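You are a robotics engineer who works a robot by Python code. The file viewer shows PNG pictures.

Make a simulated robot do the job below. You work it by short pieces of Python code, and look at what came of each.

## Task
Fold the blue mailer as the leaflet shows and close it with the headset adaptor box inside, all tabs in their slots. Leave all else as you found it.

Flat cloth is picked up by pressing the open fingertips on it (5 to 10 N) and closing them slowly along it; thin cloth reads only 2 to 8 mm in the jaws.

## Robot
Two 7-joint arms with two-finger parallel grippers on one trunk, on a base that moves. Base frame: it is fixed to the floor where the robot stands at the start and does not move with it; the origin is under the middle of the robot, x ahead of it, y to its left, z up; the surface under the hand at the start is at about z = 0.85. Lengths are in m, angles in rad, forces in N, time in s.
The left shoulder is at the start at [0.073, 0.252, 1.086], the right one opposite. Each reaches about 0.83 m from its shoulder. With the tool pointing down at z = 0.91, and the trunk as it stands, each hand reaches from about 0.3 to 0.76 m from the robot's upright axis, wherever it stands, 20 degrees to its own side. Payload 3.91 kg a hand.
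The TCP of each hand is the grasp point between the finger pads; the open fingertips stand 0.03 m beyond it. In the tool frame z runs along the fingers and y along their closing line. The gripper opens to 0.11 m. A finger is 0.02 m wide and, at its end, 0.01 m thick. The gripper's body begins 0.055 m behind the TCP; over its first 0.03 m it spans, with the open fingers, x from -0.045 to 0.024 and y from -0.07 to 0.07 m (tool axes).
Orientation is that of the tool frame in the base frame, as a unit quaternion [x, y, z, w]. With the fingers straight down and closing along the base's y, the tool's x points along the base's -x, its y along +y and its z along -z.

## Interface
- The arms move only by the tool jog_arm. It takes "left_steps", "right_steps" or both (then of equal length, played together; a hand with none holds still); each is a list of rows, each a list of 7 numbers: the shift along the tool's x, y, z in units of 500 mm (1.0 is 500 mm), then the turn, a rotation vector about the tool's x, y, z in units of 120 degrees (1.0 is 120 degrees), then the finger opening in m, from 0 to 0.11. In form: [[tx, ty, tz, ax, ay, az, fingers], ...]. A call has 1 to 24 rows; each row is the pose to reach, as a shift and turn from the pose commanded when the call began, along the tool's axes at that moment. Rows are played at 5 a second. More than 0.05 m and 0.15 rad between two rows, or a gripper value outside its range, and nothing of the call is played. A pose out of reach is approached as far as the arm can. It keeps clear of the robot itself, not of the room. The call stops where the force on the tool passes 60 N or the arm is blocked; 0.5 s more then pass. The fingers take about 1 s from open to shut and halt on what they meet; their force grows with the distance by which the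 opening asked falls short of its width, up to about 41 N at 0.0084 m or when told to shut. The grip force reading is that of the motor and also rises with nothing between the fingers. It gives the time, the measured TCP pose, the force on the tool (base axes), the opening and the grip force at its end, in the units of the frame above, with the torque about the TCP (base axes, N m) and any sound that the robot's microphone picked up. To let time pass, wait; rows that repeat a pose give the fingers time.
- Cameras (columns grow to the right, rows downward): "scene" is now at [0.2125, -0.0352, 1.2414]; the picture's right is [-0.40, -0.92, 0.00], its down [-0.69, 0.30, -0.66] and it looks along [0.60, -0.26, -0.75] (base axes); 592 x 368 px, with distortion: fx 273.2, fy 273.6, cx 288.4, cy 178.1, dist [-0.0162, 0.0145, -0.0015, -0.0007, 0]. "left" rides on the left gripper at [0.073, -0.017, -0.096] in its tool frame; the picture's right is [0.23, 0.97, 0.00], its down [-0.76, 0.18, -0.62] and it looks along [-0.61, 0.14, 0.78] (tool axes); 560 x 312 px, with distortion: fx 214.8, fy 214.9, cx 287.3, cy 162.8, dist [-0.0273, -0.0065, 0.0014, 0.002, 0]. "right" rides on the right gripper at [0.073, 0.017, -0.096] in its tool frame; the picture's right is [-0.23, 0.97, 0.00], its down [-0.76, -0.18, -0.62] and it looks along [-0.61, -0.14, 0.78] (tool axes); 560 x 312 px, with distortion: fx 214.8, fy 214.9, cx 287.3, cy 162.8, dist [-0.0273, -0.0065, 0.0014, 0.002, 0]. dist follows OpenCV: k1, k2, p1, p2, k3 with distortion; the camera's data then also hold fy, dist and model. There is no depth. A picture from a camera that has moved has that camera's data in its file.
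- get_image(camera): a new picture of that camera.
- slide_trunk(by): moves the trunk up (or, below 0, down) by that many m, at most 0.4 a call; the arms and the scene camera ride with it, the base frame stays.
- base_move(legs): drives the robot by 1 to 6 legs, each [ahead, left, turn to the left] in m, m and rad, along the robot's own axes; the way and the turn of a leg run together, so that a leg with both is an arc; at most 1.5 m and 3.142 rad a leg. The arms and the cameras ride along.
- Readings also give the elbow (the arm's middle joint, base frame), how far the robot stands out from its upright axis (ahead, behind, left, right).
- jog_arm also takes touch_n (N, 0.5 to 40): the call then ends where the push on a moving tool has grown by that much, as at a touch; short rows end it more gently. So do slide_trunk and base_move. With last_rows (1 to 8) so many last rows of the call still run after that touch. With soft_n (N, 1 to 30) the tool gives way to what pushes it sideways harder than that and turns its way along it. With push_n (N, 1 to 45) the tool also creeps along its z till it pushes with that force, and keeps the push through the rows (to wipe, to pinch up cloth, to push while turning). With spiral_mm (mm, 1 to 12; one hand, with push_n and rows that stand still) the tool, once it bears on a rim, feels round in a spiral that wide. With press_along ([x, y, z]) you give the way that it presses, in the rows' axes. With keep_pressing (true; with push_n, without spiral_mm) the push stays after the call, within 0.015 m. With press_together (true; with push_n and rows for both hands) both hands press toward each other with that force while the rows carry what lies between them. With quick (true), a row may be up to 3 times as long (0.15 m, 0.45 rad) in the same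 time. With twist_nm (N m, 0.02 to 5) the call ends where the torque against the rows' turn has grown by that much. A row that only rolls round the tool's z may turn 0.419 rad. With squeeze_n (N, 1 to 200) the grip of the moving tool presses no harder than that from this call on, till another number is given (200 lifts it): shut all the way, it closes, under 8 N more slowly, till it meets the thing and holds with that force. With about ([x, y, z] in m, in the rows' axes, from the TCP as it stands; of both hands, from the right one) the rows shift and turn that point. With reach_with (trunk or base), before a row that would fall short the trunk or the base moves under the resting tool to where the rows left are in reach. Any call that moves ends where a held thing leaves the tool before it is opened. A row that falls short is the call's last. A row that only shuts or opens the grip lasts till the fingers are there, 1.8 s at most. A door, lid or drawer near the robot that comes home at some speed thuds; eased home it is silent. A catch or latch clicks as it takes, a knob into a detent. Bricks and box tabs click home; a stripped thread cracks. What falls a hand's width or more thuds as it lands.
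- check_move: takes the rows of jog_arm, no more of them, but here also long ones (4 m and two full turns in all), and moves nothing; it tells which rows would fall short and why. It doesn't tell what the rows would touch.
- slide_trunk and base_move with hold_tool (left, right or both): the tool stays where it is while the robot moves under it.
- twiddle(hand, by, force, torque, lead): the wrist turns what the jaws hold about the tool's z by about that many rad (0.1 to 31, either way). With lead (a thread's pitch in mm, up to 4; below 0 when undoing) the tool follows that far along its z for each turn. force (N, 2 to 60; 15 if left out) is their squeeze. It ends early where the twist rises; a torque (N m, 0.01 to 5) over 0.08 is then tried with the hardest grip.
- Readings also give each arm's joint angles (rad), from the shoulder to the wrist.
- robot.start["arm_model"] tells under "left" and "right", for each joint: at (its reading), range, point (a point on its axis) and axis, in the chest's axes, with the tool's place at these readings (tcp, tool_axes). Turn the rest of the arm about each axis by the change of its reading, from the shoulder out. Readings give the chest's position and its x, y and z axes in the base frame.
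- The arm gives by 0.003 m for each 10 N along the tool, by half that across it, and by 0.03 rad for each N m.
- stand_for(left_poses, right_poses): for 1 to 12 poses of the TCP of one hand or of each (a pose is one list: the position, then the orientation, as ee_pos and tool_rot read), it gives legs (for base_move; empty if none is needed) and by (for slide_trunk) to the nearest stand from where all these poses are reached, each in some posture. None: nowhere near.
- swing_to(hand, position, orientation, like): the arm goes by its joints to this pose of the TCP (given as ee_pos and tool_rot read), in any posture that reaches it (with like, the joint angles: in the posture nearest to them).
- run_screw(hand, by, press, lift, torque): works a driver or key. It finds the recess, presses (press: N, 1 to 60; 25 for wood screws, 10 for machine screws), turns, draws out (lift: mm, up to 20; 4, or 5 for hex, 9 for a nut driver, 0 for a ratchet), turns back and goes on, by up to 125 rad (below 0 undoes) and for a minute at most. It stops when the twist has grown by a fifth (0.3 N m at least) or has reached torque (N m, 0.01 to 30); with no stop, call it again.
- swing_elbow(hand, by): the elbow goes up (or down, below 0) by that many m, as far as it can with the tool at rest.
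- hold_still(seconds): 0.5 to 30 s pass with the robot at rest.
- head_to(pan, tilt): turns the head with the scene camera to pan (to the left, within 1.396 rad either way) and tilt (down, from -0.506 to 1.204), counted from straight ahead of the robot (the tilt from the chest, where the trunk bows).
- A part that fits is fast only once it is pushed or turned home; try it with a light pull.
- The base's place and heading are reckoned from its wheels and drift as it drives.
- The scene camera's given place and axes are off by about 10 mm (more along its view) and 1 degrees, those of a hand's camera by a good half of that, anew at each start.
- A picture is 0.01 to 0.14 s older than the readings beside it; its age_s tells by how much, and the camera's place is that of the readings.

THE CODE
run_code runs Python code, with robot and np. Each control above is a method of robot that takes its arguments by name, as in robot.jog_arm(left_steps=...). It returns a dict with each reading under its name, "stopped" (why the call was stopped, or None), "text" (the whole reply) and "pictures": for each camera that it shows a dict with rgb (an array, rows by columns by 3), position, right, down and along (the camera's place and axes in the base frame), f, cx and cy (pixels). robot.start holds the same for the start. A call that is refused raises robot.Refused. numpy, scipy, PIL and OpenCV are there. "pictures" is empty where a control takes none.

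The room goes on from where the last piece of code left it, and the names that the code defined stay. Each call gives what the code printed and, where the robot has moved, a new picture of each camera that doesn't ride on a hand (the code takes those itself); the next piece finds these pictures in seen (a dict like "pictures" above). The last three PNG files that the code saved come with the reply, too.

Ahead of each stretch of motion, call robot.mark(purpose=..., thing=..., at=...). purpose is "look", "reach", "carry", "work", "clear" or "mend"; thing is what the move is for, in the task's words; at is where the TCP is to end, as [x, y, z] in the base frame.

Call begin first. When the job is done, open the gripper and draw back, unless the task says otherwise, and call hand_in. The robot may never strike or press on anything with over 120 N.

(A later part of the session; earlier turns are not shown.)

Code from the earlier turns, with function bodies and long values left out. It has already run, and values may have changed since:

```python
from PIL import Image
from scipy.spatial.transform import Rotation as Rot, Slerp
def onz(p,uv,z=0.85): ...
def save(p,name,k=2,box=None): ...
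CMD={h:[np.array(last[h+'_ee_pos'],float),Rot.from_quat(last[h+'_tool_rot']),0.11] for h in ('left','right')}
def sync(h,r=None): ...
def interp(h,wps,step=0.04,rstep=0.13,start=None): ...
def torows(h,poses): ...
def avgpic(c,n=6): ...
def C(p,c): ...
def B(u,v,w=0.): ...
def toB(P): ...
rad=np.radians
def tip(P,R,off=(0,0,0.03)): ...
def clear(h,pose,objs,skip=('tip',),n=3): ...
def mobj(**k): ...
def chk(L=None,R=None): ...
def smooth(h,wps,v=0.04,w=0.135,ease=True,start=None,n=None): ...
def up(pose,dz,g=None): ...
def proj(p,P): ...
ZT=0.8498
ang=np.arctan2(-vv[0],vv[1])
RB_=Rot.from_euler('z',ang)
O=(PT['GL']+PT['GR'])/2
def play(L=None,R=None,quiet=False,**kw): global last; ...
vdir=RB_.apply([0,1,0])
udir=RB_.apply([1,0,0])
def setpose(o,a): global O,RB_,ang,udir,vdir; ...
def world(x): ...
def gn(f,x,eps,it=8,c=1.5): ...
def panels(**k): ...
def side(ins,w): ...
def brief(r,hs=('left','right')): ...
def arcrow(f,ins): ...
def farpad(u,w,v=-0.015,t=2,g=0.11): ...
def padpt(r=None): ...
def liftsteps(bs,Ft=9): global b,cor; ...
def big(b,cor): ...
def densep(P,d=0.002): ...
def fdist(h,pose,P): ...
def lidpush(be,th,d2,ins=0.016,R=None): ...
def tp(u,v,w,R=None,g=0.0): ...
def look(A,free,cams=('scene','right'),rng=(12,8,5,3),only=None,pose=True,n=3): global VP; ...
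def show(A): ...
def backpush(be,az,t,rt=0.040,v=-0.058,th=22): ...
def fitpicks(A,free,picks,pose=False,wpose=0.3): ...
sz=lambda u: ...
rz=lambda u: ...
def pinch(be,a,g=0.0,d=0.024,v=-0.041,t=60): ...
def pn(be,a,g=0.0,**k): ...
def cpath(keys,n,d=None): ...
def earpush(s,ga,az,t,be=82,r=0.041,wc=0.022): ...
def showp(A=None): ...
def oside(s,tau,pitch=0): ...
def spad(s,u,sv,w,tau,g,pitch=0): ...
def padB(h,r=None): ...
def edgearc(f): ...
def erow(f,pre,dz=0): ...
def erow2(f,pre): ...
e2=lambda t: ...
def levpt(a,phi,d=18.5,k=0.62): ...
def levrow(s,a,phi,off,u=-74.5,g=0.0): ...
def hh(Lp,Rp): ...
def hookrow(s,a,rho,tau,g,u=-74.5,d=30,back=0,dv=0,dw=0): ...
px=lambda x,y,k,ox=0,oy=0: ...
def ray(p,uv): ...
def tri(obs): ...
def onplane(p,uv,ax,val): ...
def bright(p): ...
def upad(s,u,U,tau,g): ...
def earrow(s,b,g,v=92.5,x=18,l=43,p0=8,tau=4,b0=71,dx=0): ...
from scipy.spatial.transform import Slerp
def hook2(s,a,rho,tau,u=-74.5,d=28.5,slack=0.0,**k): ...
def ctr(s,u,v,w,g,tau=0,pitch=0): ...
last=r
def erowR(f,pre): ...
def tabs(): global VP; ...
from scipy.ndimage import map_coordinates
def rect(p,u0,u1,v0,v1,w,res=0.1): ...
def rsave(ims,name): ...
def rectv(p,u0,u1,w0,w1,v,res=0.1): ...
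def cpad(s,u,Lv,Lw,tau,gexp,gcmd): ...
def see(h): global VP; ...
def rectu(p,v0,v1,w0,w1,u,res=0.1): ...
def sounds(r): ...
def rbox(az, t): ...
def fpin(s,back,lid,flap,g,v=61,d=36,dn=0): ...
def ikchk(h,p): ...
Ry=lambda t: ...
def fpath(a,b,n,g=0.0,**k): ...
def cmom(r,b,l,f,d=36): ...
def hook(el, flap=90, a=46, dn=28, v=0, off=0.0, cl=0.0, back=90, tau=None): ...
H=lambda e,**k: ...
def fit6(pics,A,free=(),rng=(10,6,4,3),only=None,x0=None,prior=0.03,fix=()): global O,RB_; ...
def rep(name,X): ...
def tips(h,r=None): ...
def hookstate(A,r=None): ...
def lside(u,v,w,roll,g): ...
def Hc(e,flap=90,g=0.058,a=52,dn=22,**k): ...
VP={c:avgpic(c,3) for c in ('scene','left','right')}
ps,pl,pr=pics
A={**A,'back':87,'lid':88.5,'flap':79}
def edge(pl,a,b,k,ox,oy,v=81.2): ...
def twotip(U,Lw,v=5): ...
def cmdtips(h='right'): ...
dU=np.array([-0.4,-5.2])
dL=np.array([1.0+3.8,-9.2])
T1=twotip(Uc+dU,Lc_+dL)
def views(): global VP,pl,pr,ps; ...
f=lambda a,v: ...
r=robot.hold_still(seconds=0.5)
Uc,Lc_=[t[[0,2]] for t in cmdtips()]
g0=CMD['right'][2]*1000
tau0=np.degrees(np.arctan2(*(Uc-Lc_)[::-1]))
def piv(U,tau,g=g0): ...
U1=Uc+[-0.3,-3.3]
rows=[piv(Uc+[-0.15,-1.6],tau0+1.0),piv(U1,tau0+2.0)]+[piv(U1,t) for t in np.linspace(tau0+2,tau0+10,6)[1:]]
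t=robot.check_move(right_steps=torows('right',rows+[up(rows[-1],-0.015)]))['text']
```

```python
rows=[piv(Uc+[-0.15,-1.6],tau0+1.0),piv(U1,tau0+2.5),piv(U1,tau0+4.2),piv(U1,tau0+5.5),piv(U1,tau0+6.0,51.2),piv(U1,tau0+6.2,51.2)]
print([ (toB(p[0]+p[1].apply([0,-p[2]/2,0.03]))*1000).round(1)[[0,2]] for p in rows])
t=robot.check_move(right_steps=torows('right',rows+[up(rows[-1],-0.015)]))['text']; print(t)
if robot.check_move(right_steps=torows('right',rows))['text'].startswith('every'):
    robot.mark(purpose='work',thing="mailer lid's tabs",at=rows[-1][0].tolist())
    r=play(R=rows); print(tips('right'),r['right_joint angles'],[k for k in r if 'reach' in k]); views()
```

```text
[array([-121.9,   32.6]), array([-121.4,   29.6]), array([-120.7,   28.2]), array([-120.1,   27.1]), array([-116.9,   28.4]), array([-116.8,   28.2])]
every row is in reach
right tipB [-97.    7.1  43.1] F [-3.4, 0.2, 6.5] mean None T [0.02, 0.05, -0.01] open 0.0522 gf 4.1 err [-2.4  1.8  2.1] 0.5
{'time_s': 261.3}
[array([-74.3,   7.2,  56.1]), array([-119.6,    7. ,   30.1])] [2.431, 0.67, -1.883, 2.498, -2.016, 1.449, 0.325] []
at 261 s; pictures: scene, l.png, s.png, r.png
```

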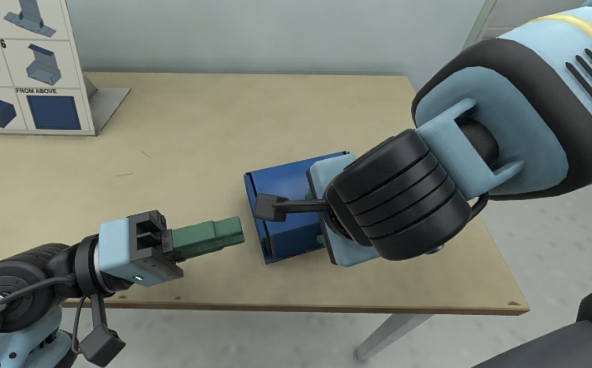

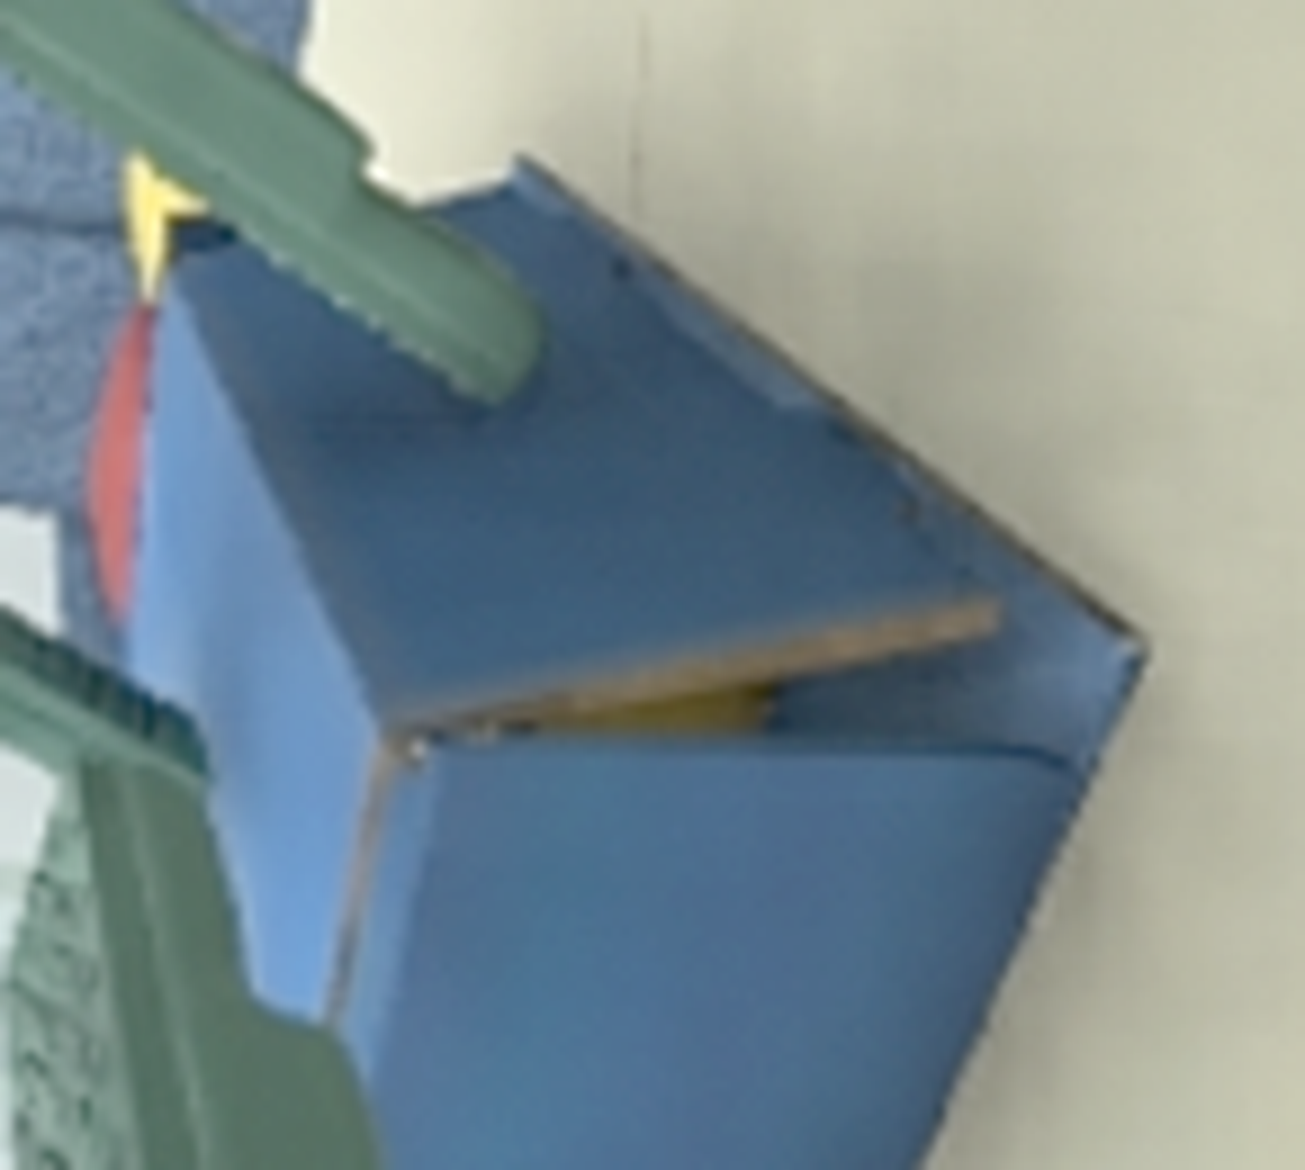

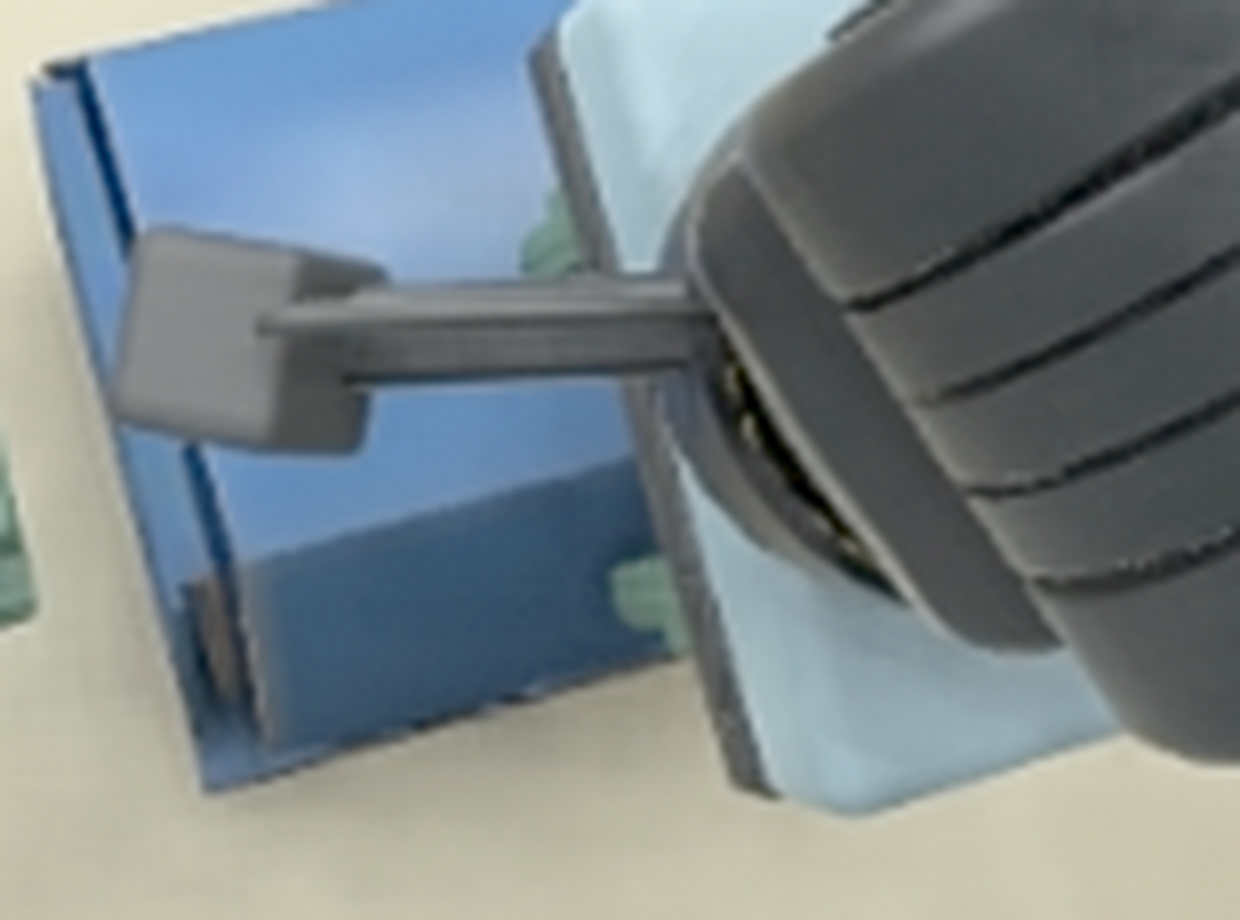

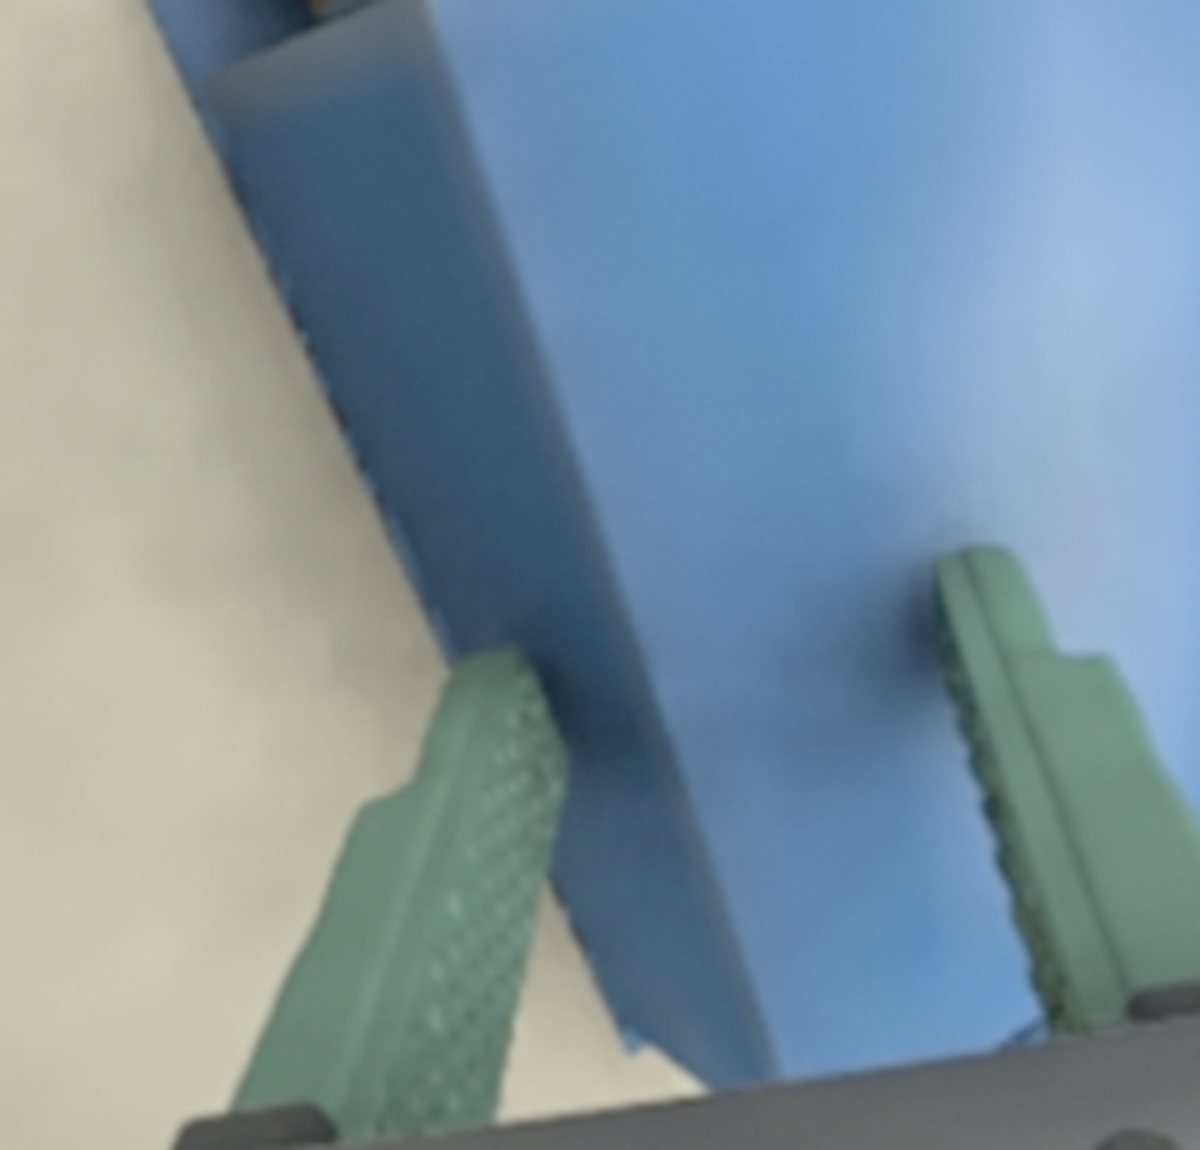

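```python
f=lambda a,v: onplane(pl,px(*a,9,300,30),1,v)
cFL,cFR=f((1147,648),93.5),f((520,157),-93.5)
print('floor corners',cFL,cFR,'crease outer',f((380,722),81.2),'flap corner outer',f((1000,598),81.2),'tab',f((910,515),57))
print('tri floor',tri([(ps,px(205,795,8,240,165)),(pl,px(1147,648,9,300,30))]),'crease',tri([(ps,px(240,565,8,240,165)),(pl,px(380,722,9,300,30))]))
print('hinge L (scene on w=57)',(toB(onz(ps,px(82,58,8,240,165),ZT+0.057))*1000).round(1))
def lpress(u,v,w,pitch=50,roll=0,g=0.0):
    p=rad(pitch); z=np.array([0,-np.cos(p),-np.sin(p)]); x=np.array([0,-np.sin(p),np.cos(p)])
    R=RB_*Rot.from_matrix(np.c_[x,np.cross(z,x),z])*Rot.from_euler('z',rad(roll)); return tp(u,v,w,R,g)
Rnow=(np.array(last['right_ee_pos']),Rot.from_quat(last['right_tool_rot']),0.052)
sync('left')
Lh=lpress(6,30,63.5+6)
wps=[lside(-70,124,112,165,0.012),lpress(-12,95,112,25,0,0.0)[:1]+((Slerp([0,1],Rot.concatenate([lside(0,0,0,165,0)[1],Lh[1]]))(0.62)),0.0),lpress(6,42,84),Lh]
wps[1]=tp(-12,92,112,wps[1][1],0.0)
Lrow=smooth('left',wps,v=0.04)
O_=O.copy(); setpose(O+udir*0.008,ang); ob=mobj(**{**A,'back':86.5,'lid':92.5,'flap':77}); setpose(O_,ang)
for lp in Lrow: print((toB(lp[0]+lp[1].apply([0,0,.03]))*1000).round(0),'hh',round(hh(lp,Rnow)),clear('left',lp,{k:ob[k] for k in ('lid','back','wL','sL')},skip=(),n=2))
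chk(L=Lrow+[up(Lh,-0.015)])
```

```text
floor corners [-127.7   93.5    3.6] [-127.2  -93.5    4.3] crease outer [-114.4   81.2   59.3] flap corner outer [-126.6   81.2    9.4] tab [-125.    57.     6.2]
tri floor (array([-129. ,   96.4,    5.6]), [0.1, 0.1]) crease (array([-115.5,   83.6,   60. ]), [0.0, 0.0])
hinge L (scene on w=57) [[ 8.6 85.1 57. ]]
[-112.  119.  103.] hh 31 [(28, 'any', 'table'), (37, 'tip+', 'wL')]
[-99. 122. 106.] hh 37 [(33, 'any', 'table'), (43, 'tip+', 'sL')]
[-85. 123. 109.] hh 42 [(32, 'any', 'table'), (46, 'tip+', 'sL')]
[-72. 124. 112.] hh 49 [(31, 'any', 'table'), (50, 'tip+', 'sL')]
[-59. 123. 114.] hh 59 [(33, 'any', 'table'), (52, 'tip+', 'sL')]
[-49. 120. 115.] hh 68 [(38, 'any', 'table'), (53, 'tip+', 'sL')]
[-40. 116. 116.] hh 73 [(45, 'any', 'table'), (52, 'tip+', 'sL')]
[-33. 112. 116.] hh 73 [(51, 'tip+', 'sL'), (51, 'tip+', 'wL')]
[-26. 106. 115.] hh 59 [(50, 'tip+', 'sL'), (50, 'tip+', 'wL')]
[-20. 101. 114.] hh 52 [(49, 'tip+', 'sL'), (49, 'tip+', 'wL')]
[-14.  95. 113.] hh 58 [(47, 'tip+', 'sL'), (47, 'tip+', 'wL')]
[ -9.  88. 111.] hh 44 [(45, 'tip+', 'sL'), (45, 'tip+', 'wL')]
[ -5.  82. 107.] hh 34 [(42, 'tip+', 'sL'), (43, 'tip+', 'lid')]
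[ -1.  75. 103.] hh 31 [(39, 'tip+', 'lid'), (40, 'tip+', 'sL')]
[ 3. 65. 97.] hh 38 [(35, 'tip+', 'lid'), (36, 'tip-', 'back')]
[ 6. 43. 84.] hh 46 [(23, 'tip+', 'lid'), (23, 'tip-', 'back')]
[ 6. 30. 70.] hh 37 [(9, 'tip+', 'lid'), (9, 'tip-', 'back')]
every row is in reach
at 261 s; pictures: scene
```

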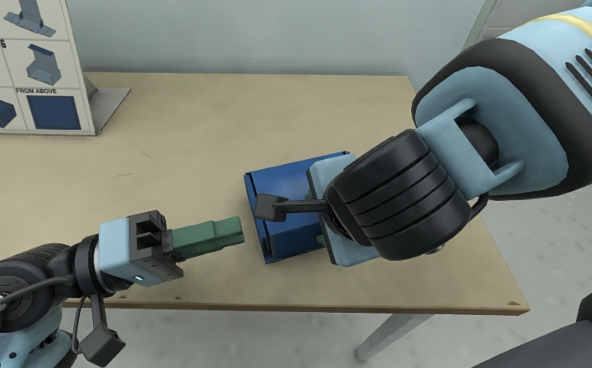

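```python
setpose(O+udir*0.0078+vdir*0.001,ang); A={**A,'back':86.5,'lid':92.5,'flap':77}; ob=mobj(**A)
Lh=lpress(-4,28,70); Lp=lpress(-4,28,57.0)
Rm=Slerp([0,1],Rot.concatenate([lside(0,0,0,165,0)[1],Lh[1]]))
wps=[lside(-76,126,112,165,0.012),tp(-14,106,116,Rm(0.62),0.0),tp(-4,62,98,Rm(0.95),0.0),Lh]
Lrow=smooth('left',wps,v=0.04)+[lpress(-4,28,63),lpress(-4,28,59.5),Lp]
print([round(hh(lp,Rnow)) for lp in Lrow],len(Lrow))
t=robot.check_move(left_steps=torows('left',Lrow))['text']; print(t)
if t.startswith('every'):
    robot.mark(purpose='reach',thing='blue mailer (hold it down)',at=Lp[0].tolist())
    r=play(L=Lrow); brief(r,('right',)); print(tips('right'))
    VP={c:avgpic(c,4) for c in ('scene','left','right')}; show(A)
```

```text
[31, 37, 43, 51, 61, 72, 78, 81, 72, 67, 70, 59, 47, 38, 39, 42, 36, 37, 38, 39] 20
every row is in reach
left tipB [-4.7 28.3 63.1] F [0.4, 0.1, 10.7] mean None T [-0.13, 0.0, 0.0] open 0.0001 gf 27.9 err [-0.9  0.6  5.8] 0.8
{'time_s': 265.5}
right tipB [-104.4    6.1   43.1] F [-1.6, -0.6, 5.7] mean None T [-0.04, -0.06, 0.01] open 0.0517 gf 3.8 err [-2.1  2.   2.1] 0.5
{'time_s': 265.5}
[array([-82. ,   6.3,  56. ]), array([-126.8,    6. ,   30.2])]
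at 266 s; pictures: scene, a.png, b.png, c.png
```

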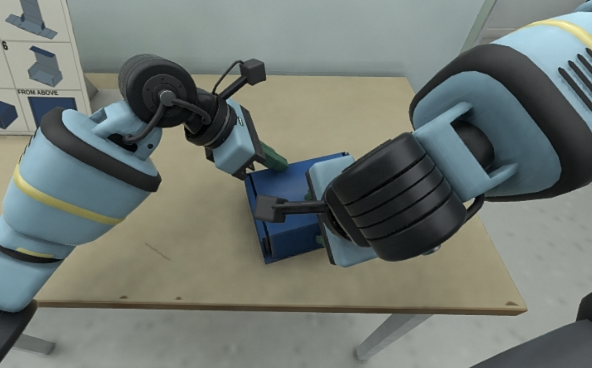

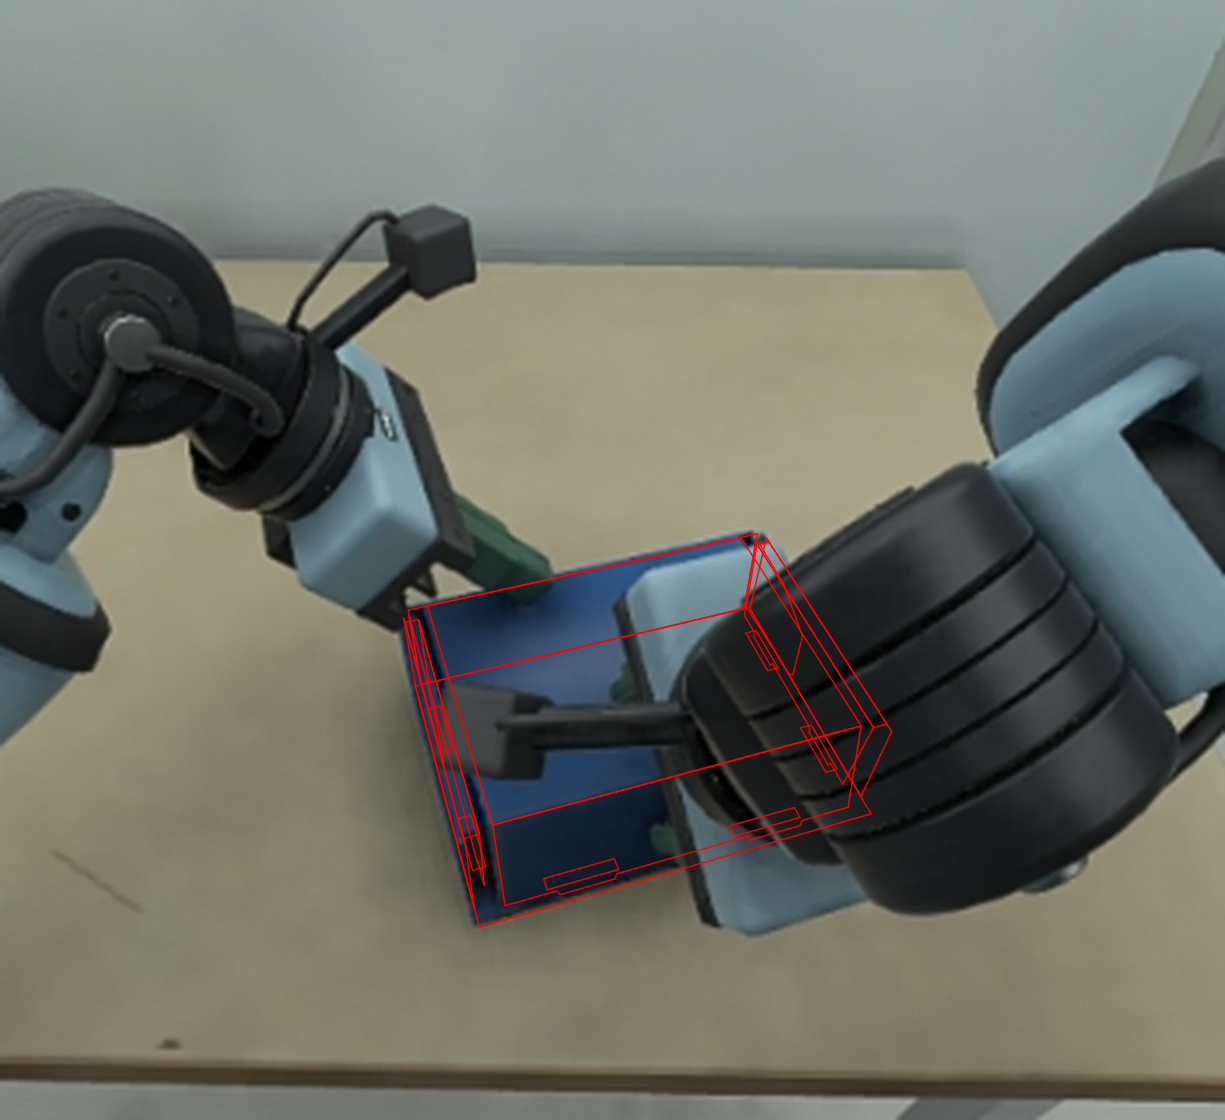

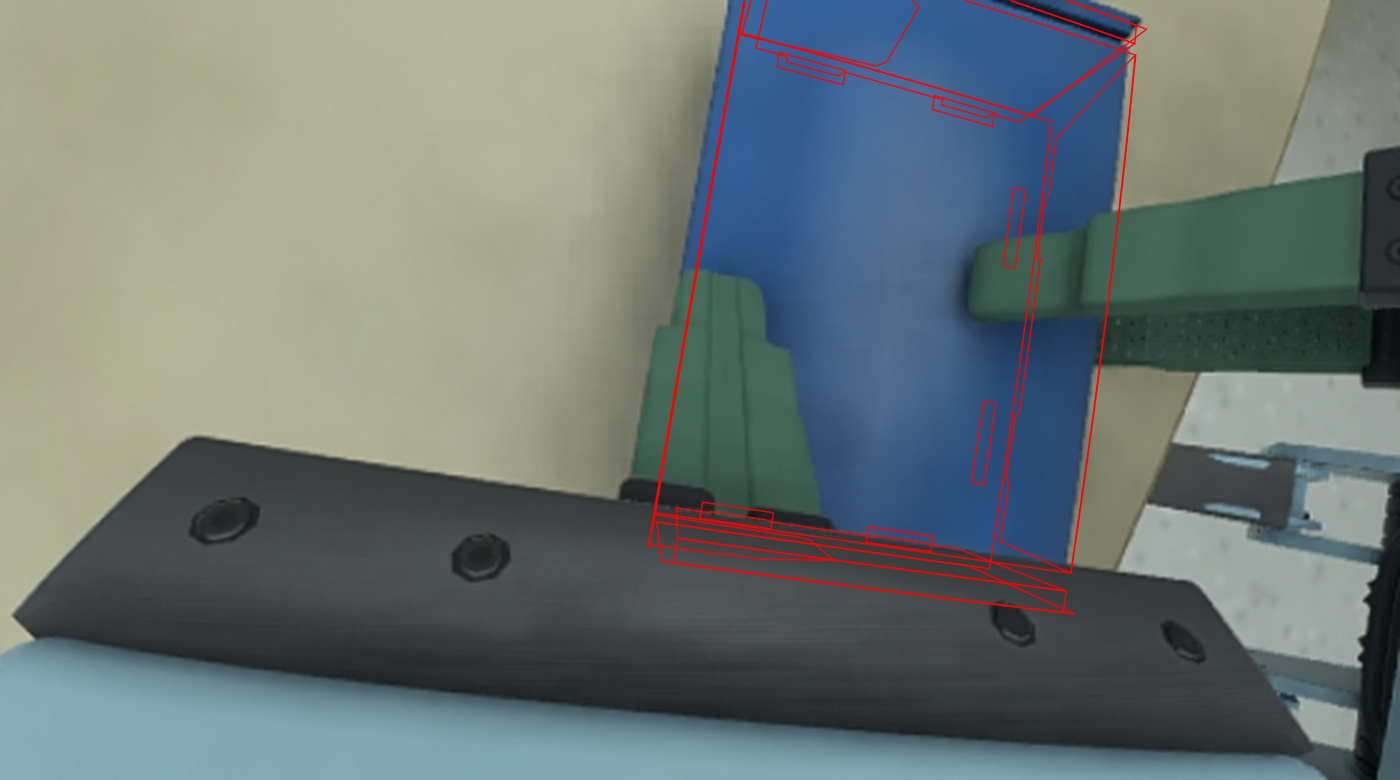

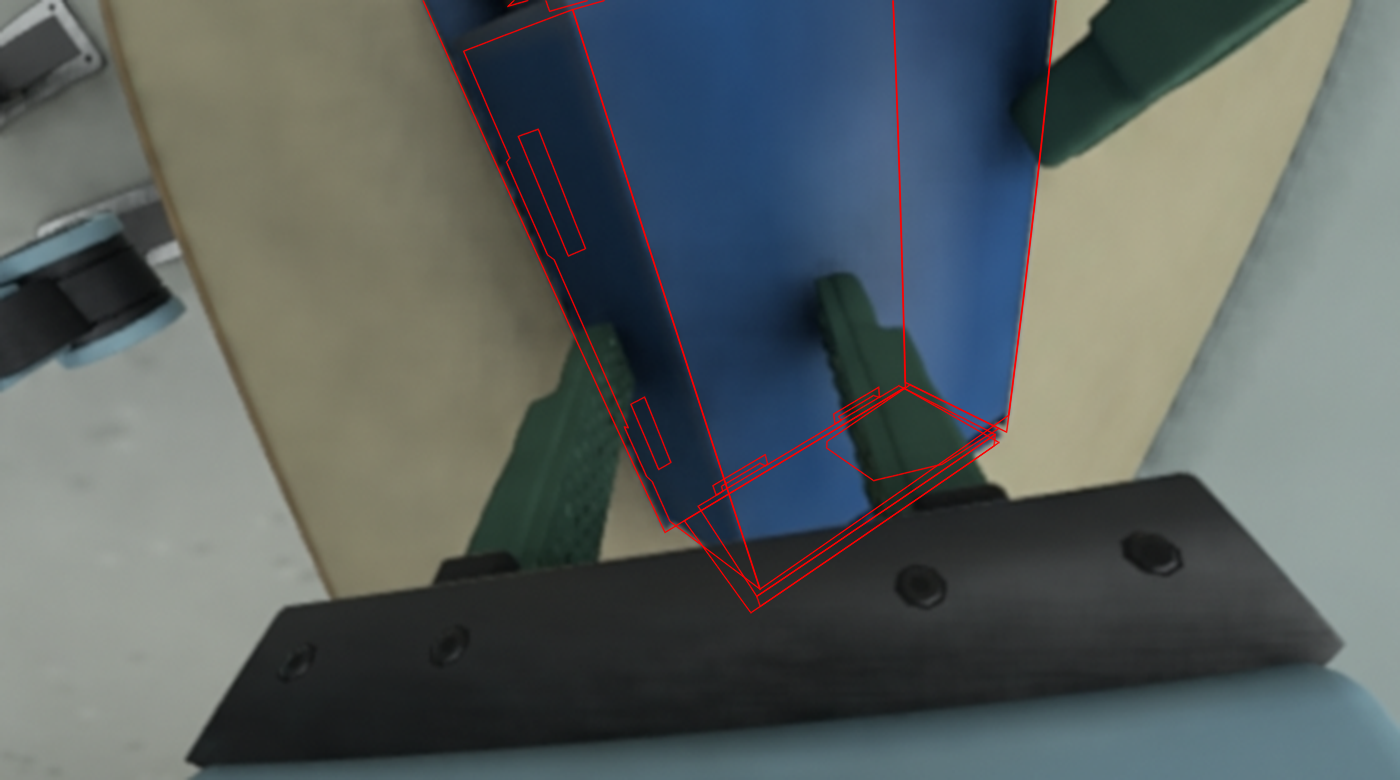

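```python
Rc=tuple(CMD['right'])
def sh(p,du=0,dw=0,dv=0,g=None): return (p[0]+RB_.apply([du,dv,dw])/1000,p[1],p[2] if g is None else g)
rows=[sh(Rc,-0.3,2.3),sh(Rc,0,4.0),sh(Rc,1.3,4.2),sh(Rc,2.5,4.2),sh(Rc,3.5,4.2)]
robot.mark(purpose='work',thing="mailer lid's tabs",at=rows[-1][0].tolist())
r=play(R=rows); brief(r,('left',)); print(tips('right'))
def views():
    global VP,ps,pl,pr
    VP={c:avgpic(c,5) for c in ('scene','left','right')}; ps,pl,pr=[C(VP[c],c) for c in VP]
    save(bright(VP['scene']),'s.png',8,(240,165,395,280)); save(bright(VP['right']),'r.png',6,(140,0,340,230))
views()
```

```text
right tipB [-101.5    5.7   44.7] F [-0.4, -1.1, -0.8] mean None T [-0.02, 0.07, 0.02] open 0.0513 gf 1.0 err [-2.6  1.5 -0.5] 0.5
{'time_s': 266.8}
left tipB [-4.7 28.4 63.1] F [0.7, 0.8, 10.0] mean None T [-0.1, 0.01, 0.0] open 0.0001 gf 27.9 err [-0.8  0.6  5.9] 0.6
{'time_s': 266.8}
[array([-79.2,   5.9,  57.4]), array([-123.8,    5.6,   31.9])]
at 267 s; pictures: scene, s.png, r.png
```

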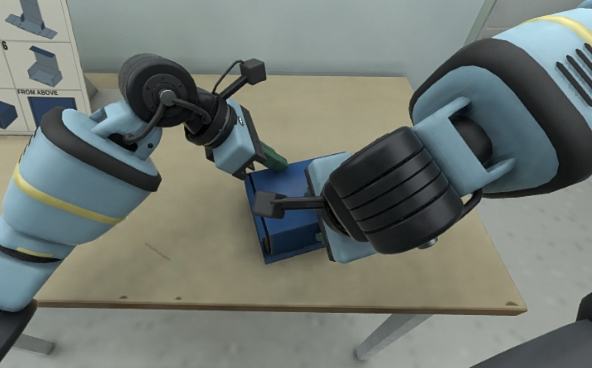

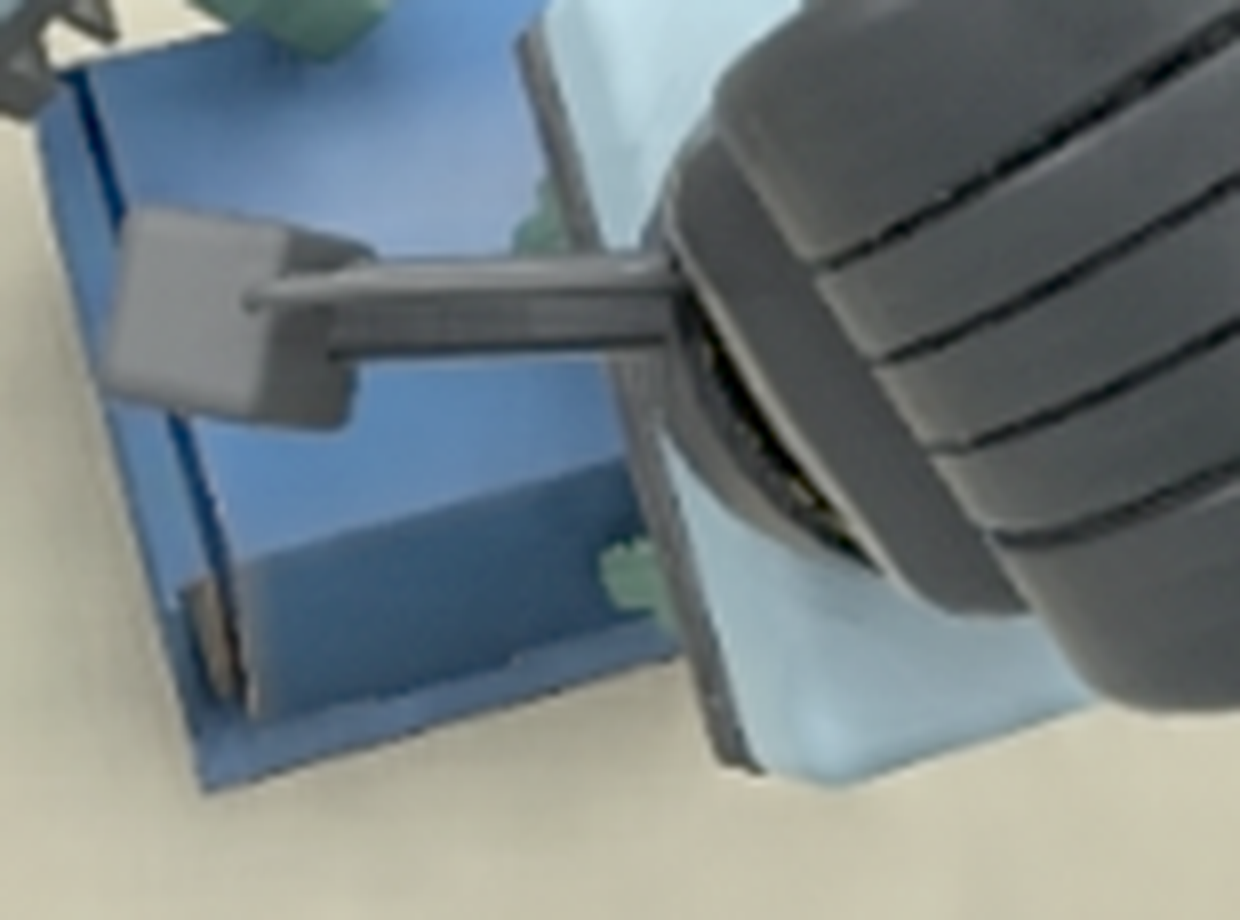

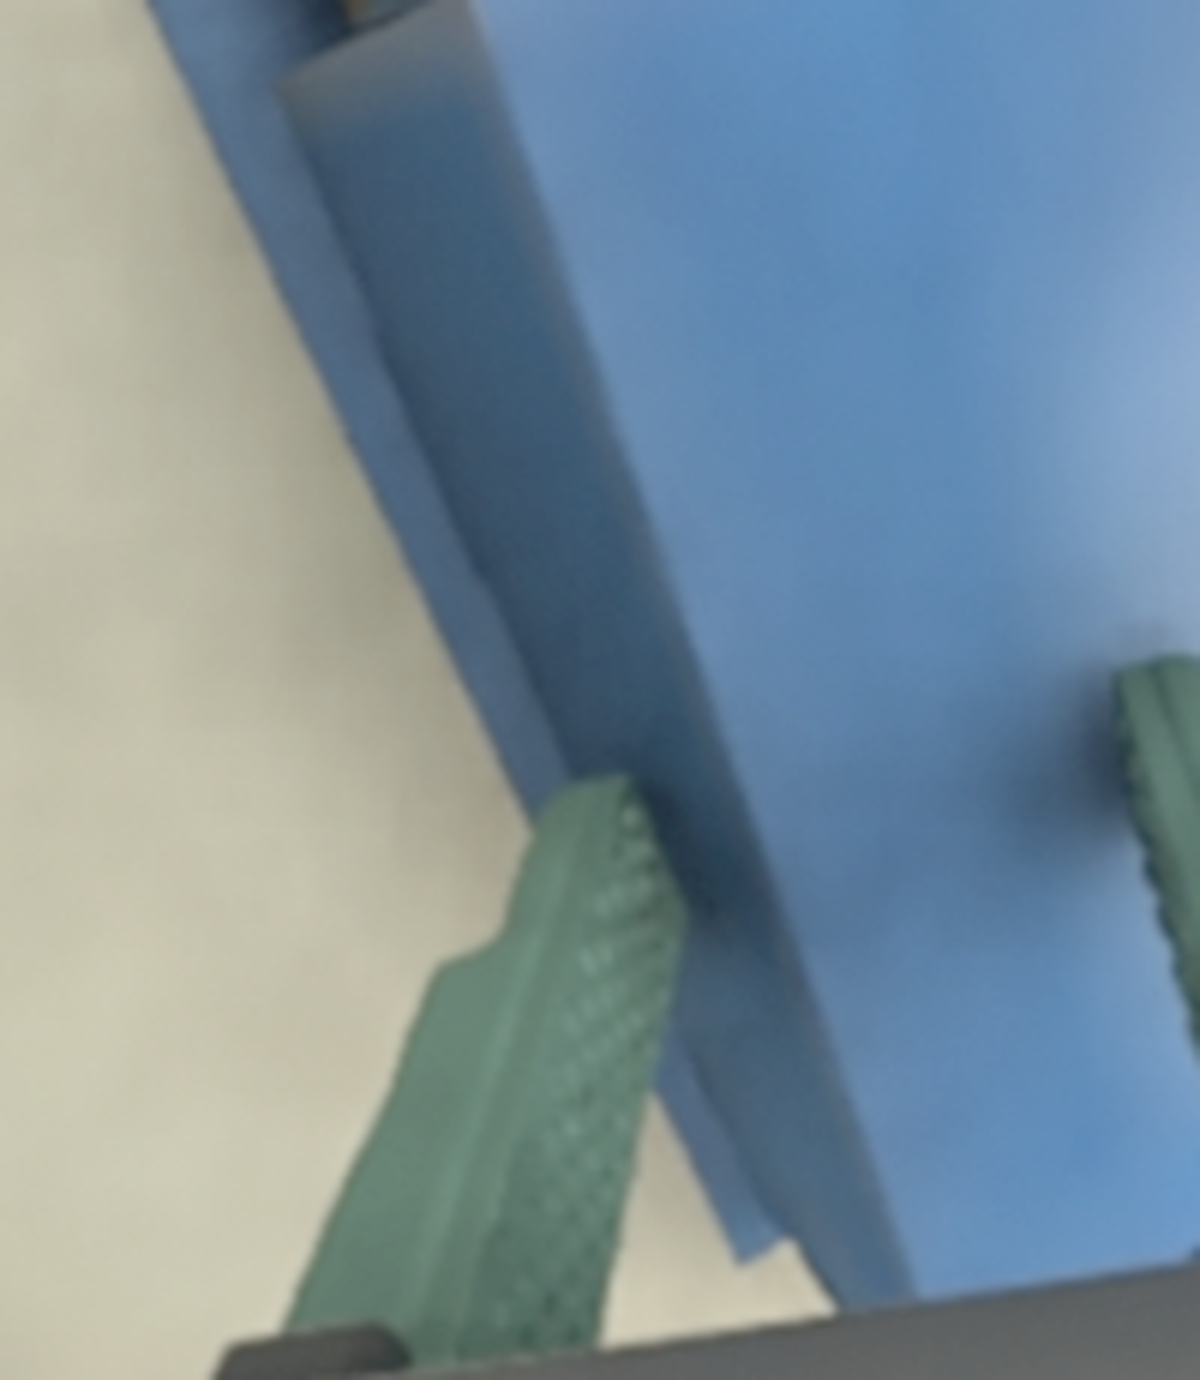

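```python
def prof(p,v0,v1,w=3.0,us=np.arange(-142,-116,0.25)):
    im=p['rgb'].astype(float); out=[]
    for v in np.linspace(v0,v1,15):
        uv=proj(p,np.array([B(u/1000,v/1000,w/1000) for u in us])); out.append(np.stack([map_coordinates(im[...,c],[uv[:,1],uv[:,0]],order=1) for c in range(3)],-1))
    return us,np.mean(out,0)
def plotprof(items,name='p.png'):
    from PIL import ImageDraw
    W,Hh_=1100,700; im=Image.new('RGB',(W,Hh_),'white'); d=ImageDraw.Draw(im)
    for u in range(-142,-115,1):
        x=(u+142)*40+20; d.line([(x,0),(x,Hh_)],fill=(200,200,200) if u%2==0 else (235,235,235)); 
        if u%2==0: d.text((x-12,Hh_-12),str(u),fill='black')
    for (lab,us,V),col in zip(items,('red','green','blue','orange','purple','black')):
        y=V[:,:2].mean(1); d.line([((u+142)*40+20,Hh_-20-min(a,130)*5) for u,a in zip(us,y)],fill=col,width=2)
    for i,((lab,_,_),col) in enumerate(zip(items,('red','green','blue','orange','purple','black'))): d.text((900,20+15*i),lab,fill=col)
    im.save(name)
def lips():
    it=[('R tabL',*prof(pr,37,53)),('R between',*prof(pr,10,24)),('R outer',*prof(pr,64,72)),('R right',*prof(pr,-78,-66)),('S tabL',*prof(ps,37,53)),('S outer',*prof(ps,64,72))]
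    plotprof(it)
lips()
def rectw(p,name,w=3.0,ub=(-145,-105),vb=(-100,100),k=7):
    U,V=np.meshgrid(np.arange(ub[1],ub[0],-1/k),np.arange(vb[1],vb[0],-1/k),indexing='ij')
    P=O+RB_.apply(np.c_[U.ravel(),V.ravel(),np.full(U.size,w)]/1000); uv=proj(p,P); im=p['rgb'].astype(float)
    out=np.stack([map_coordinates(im[...,c],[uv[:,1],uv[:,0]],order=3) for c in range(3)],-1).reshape(*U.shape,3)
    out=(255*np.clip(out/170,0,1)**0.6).astype(np.uint8); return out
Image.fromarray(np.vstack([rectw(pr,''),rectw(ps,'')])).save('q.png')
```

```text
at 267 s; pictures: p.png, q.png
```

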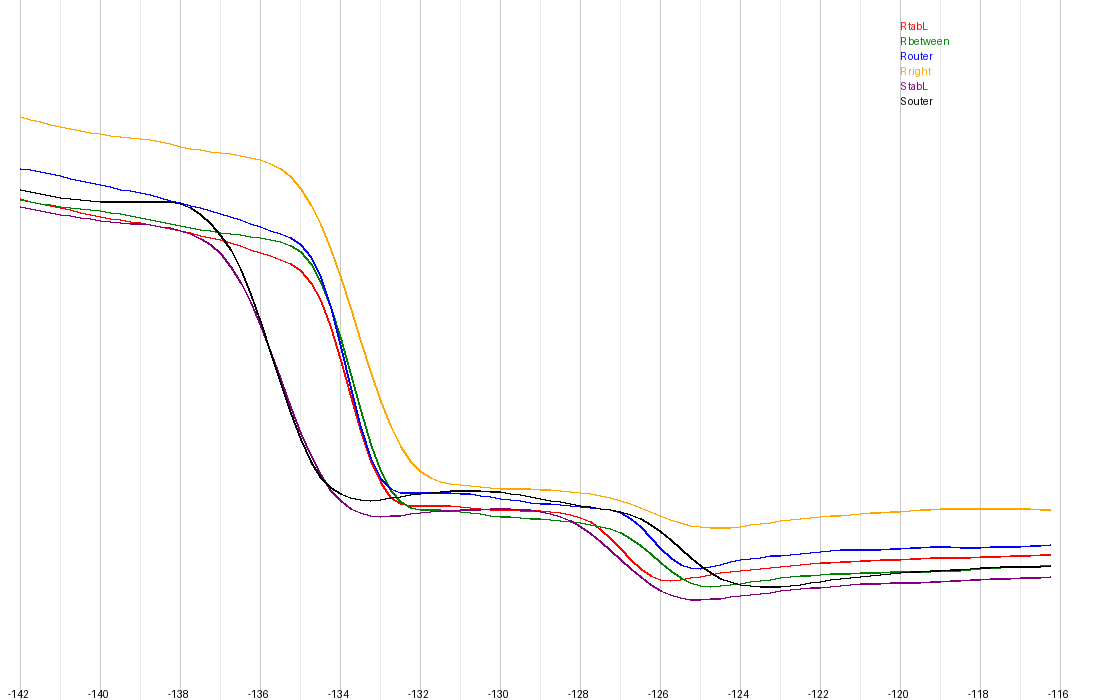

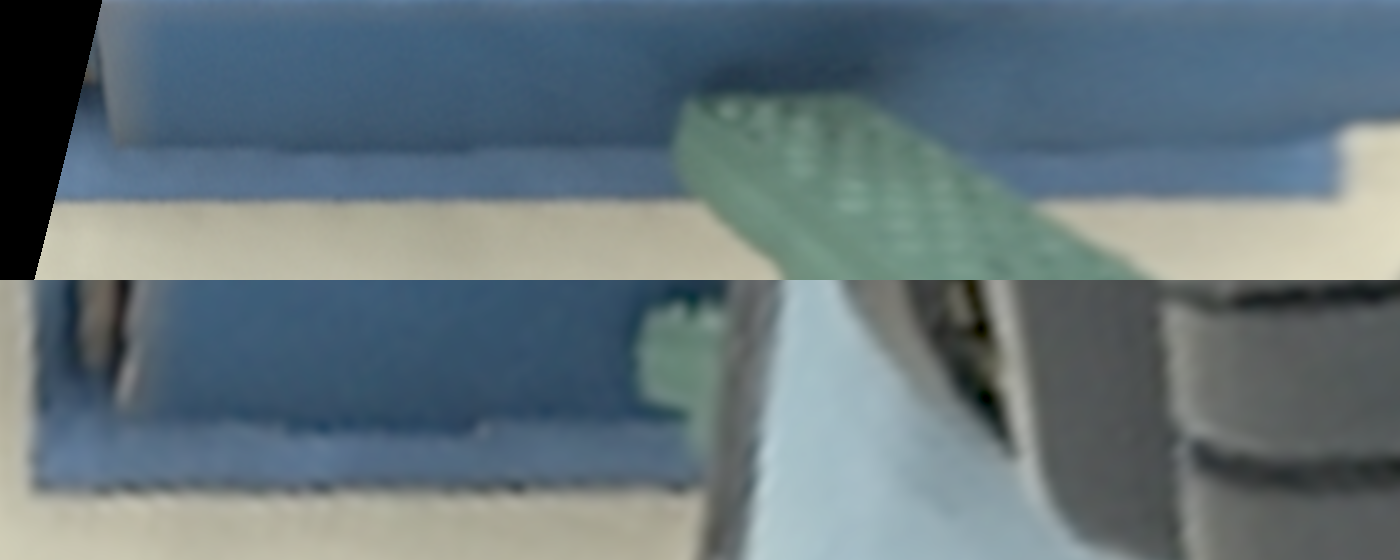

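```python
Rc=tuple(CMD['right']); rows=[sh(Rc,0.8,0),sh(Rc,1.5,0)]
robot.mark(purpose='work',thing="mailer lid's tabs",at=rows[-1][0].tolist())
r=play(R=rows); brief(r,('left',)); print(tips('right'))
views(); lips(); Image.fromarray(np.vstack([rectw(pr,''),rectw(ps,'')])).save('q.png')
```

```text
right tipB [-98.3   4.4  44.9] F [-3.6, -0.8, -0.3] mean None T [-0.04, 0.17, -0.01] open 0.0514 gf 2.0 err [-0.7  0.3 -0.2] 0.6
{'time_s': 267.4, 'heard': 'click, click'}
left tipB [-4.7 28.4 63.1] F [1.8, 1.3, 9.8] mean None T [-0.13, -0.05, 0.07] open 0.0001 gf 28.3 err [-0.8  0.6  5.9] 0.6
{'time_s': 267.4, 'heard': 'click, click'}
[array([-75.9,   4.6,  57.6]), array([-120.6,    4.2,   32.2])]
at 267 s; pictures: scene, r.png, p.png, q.png
```

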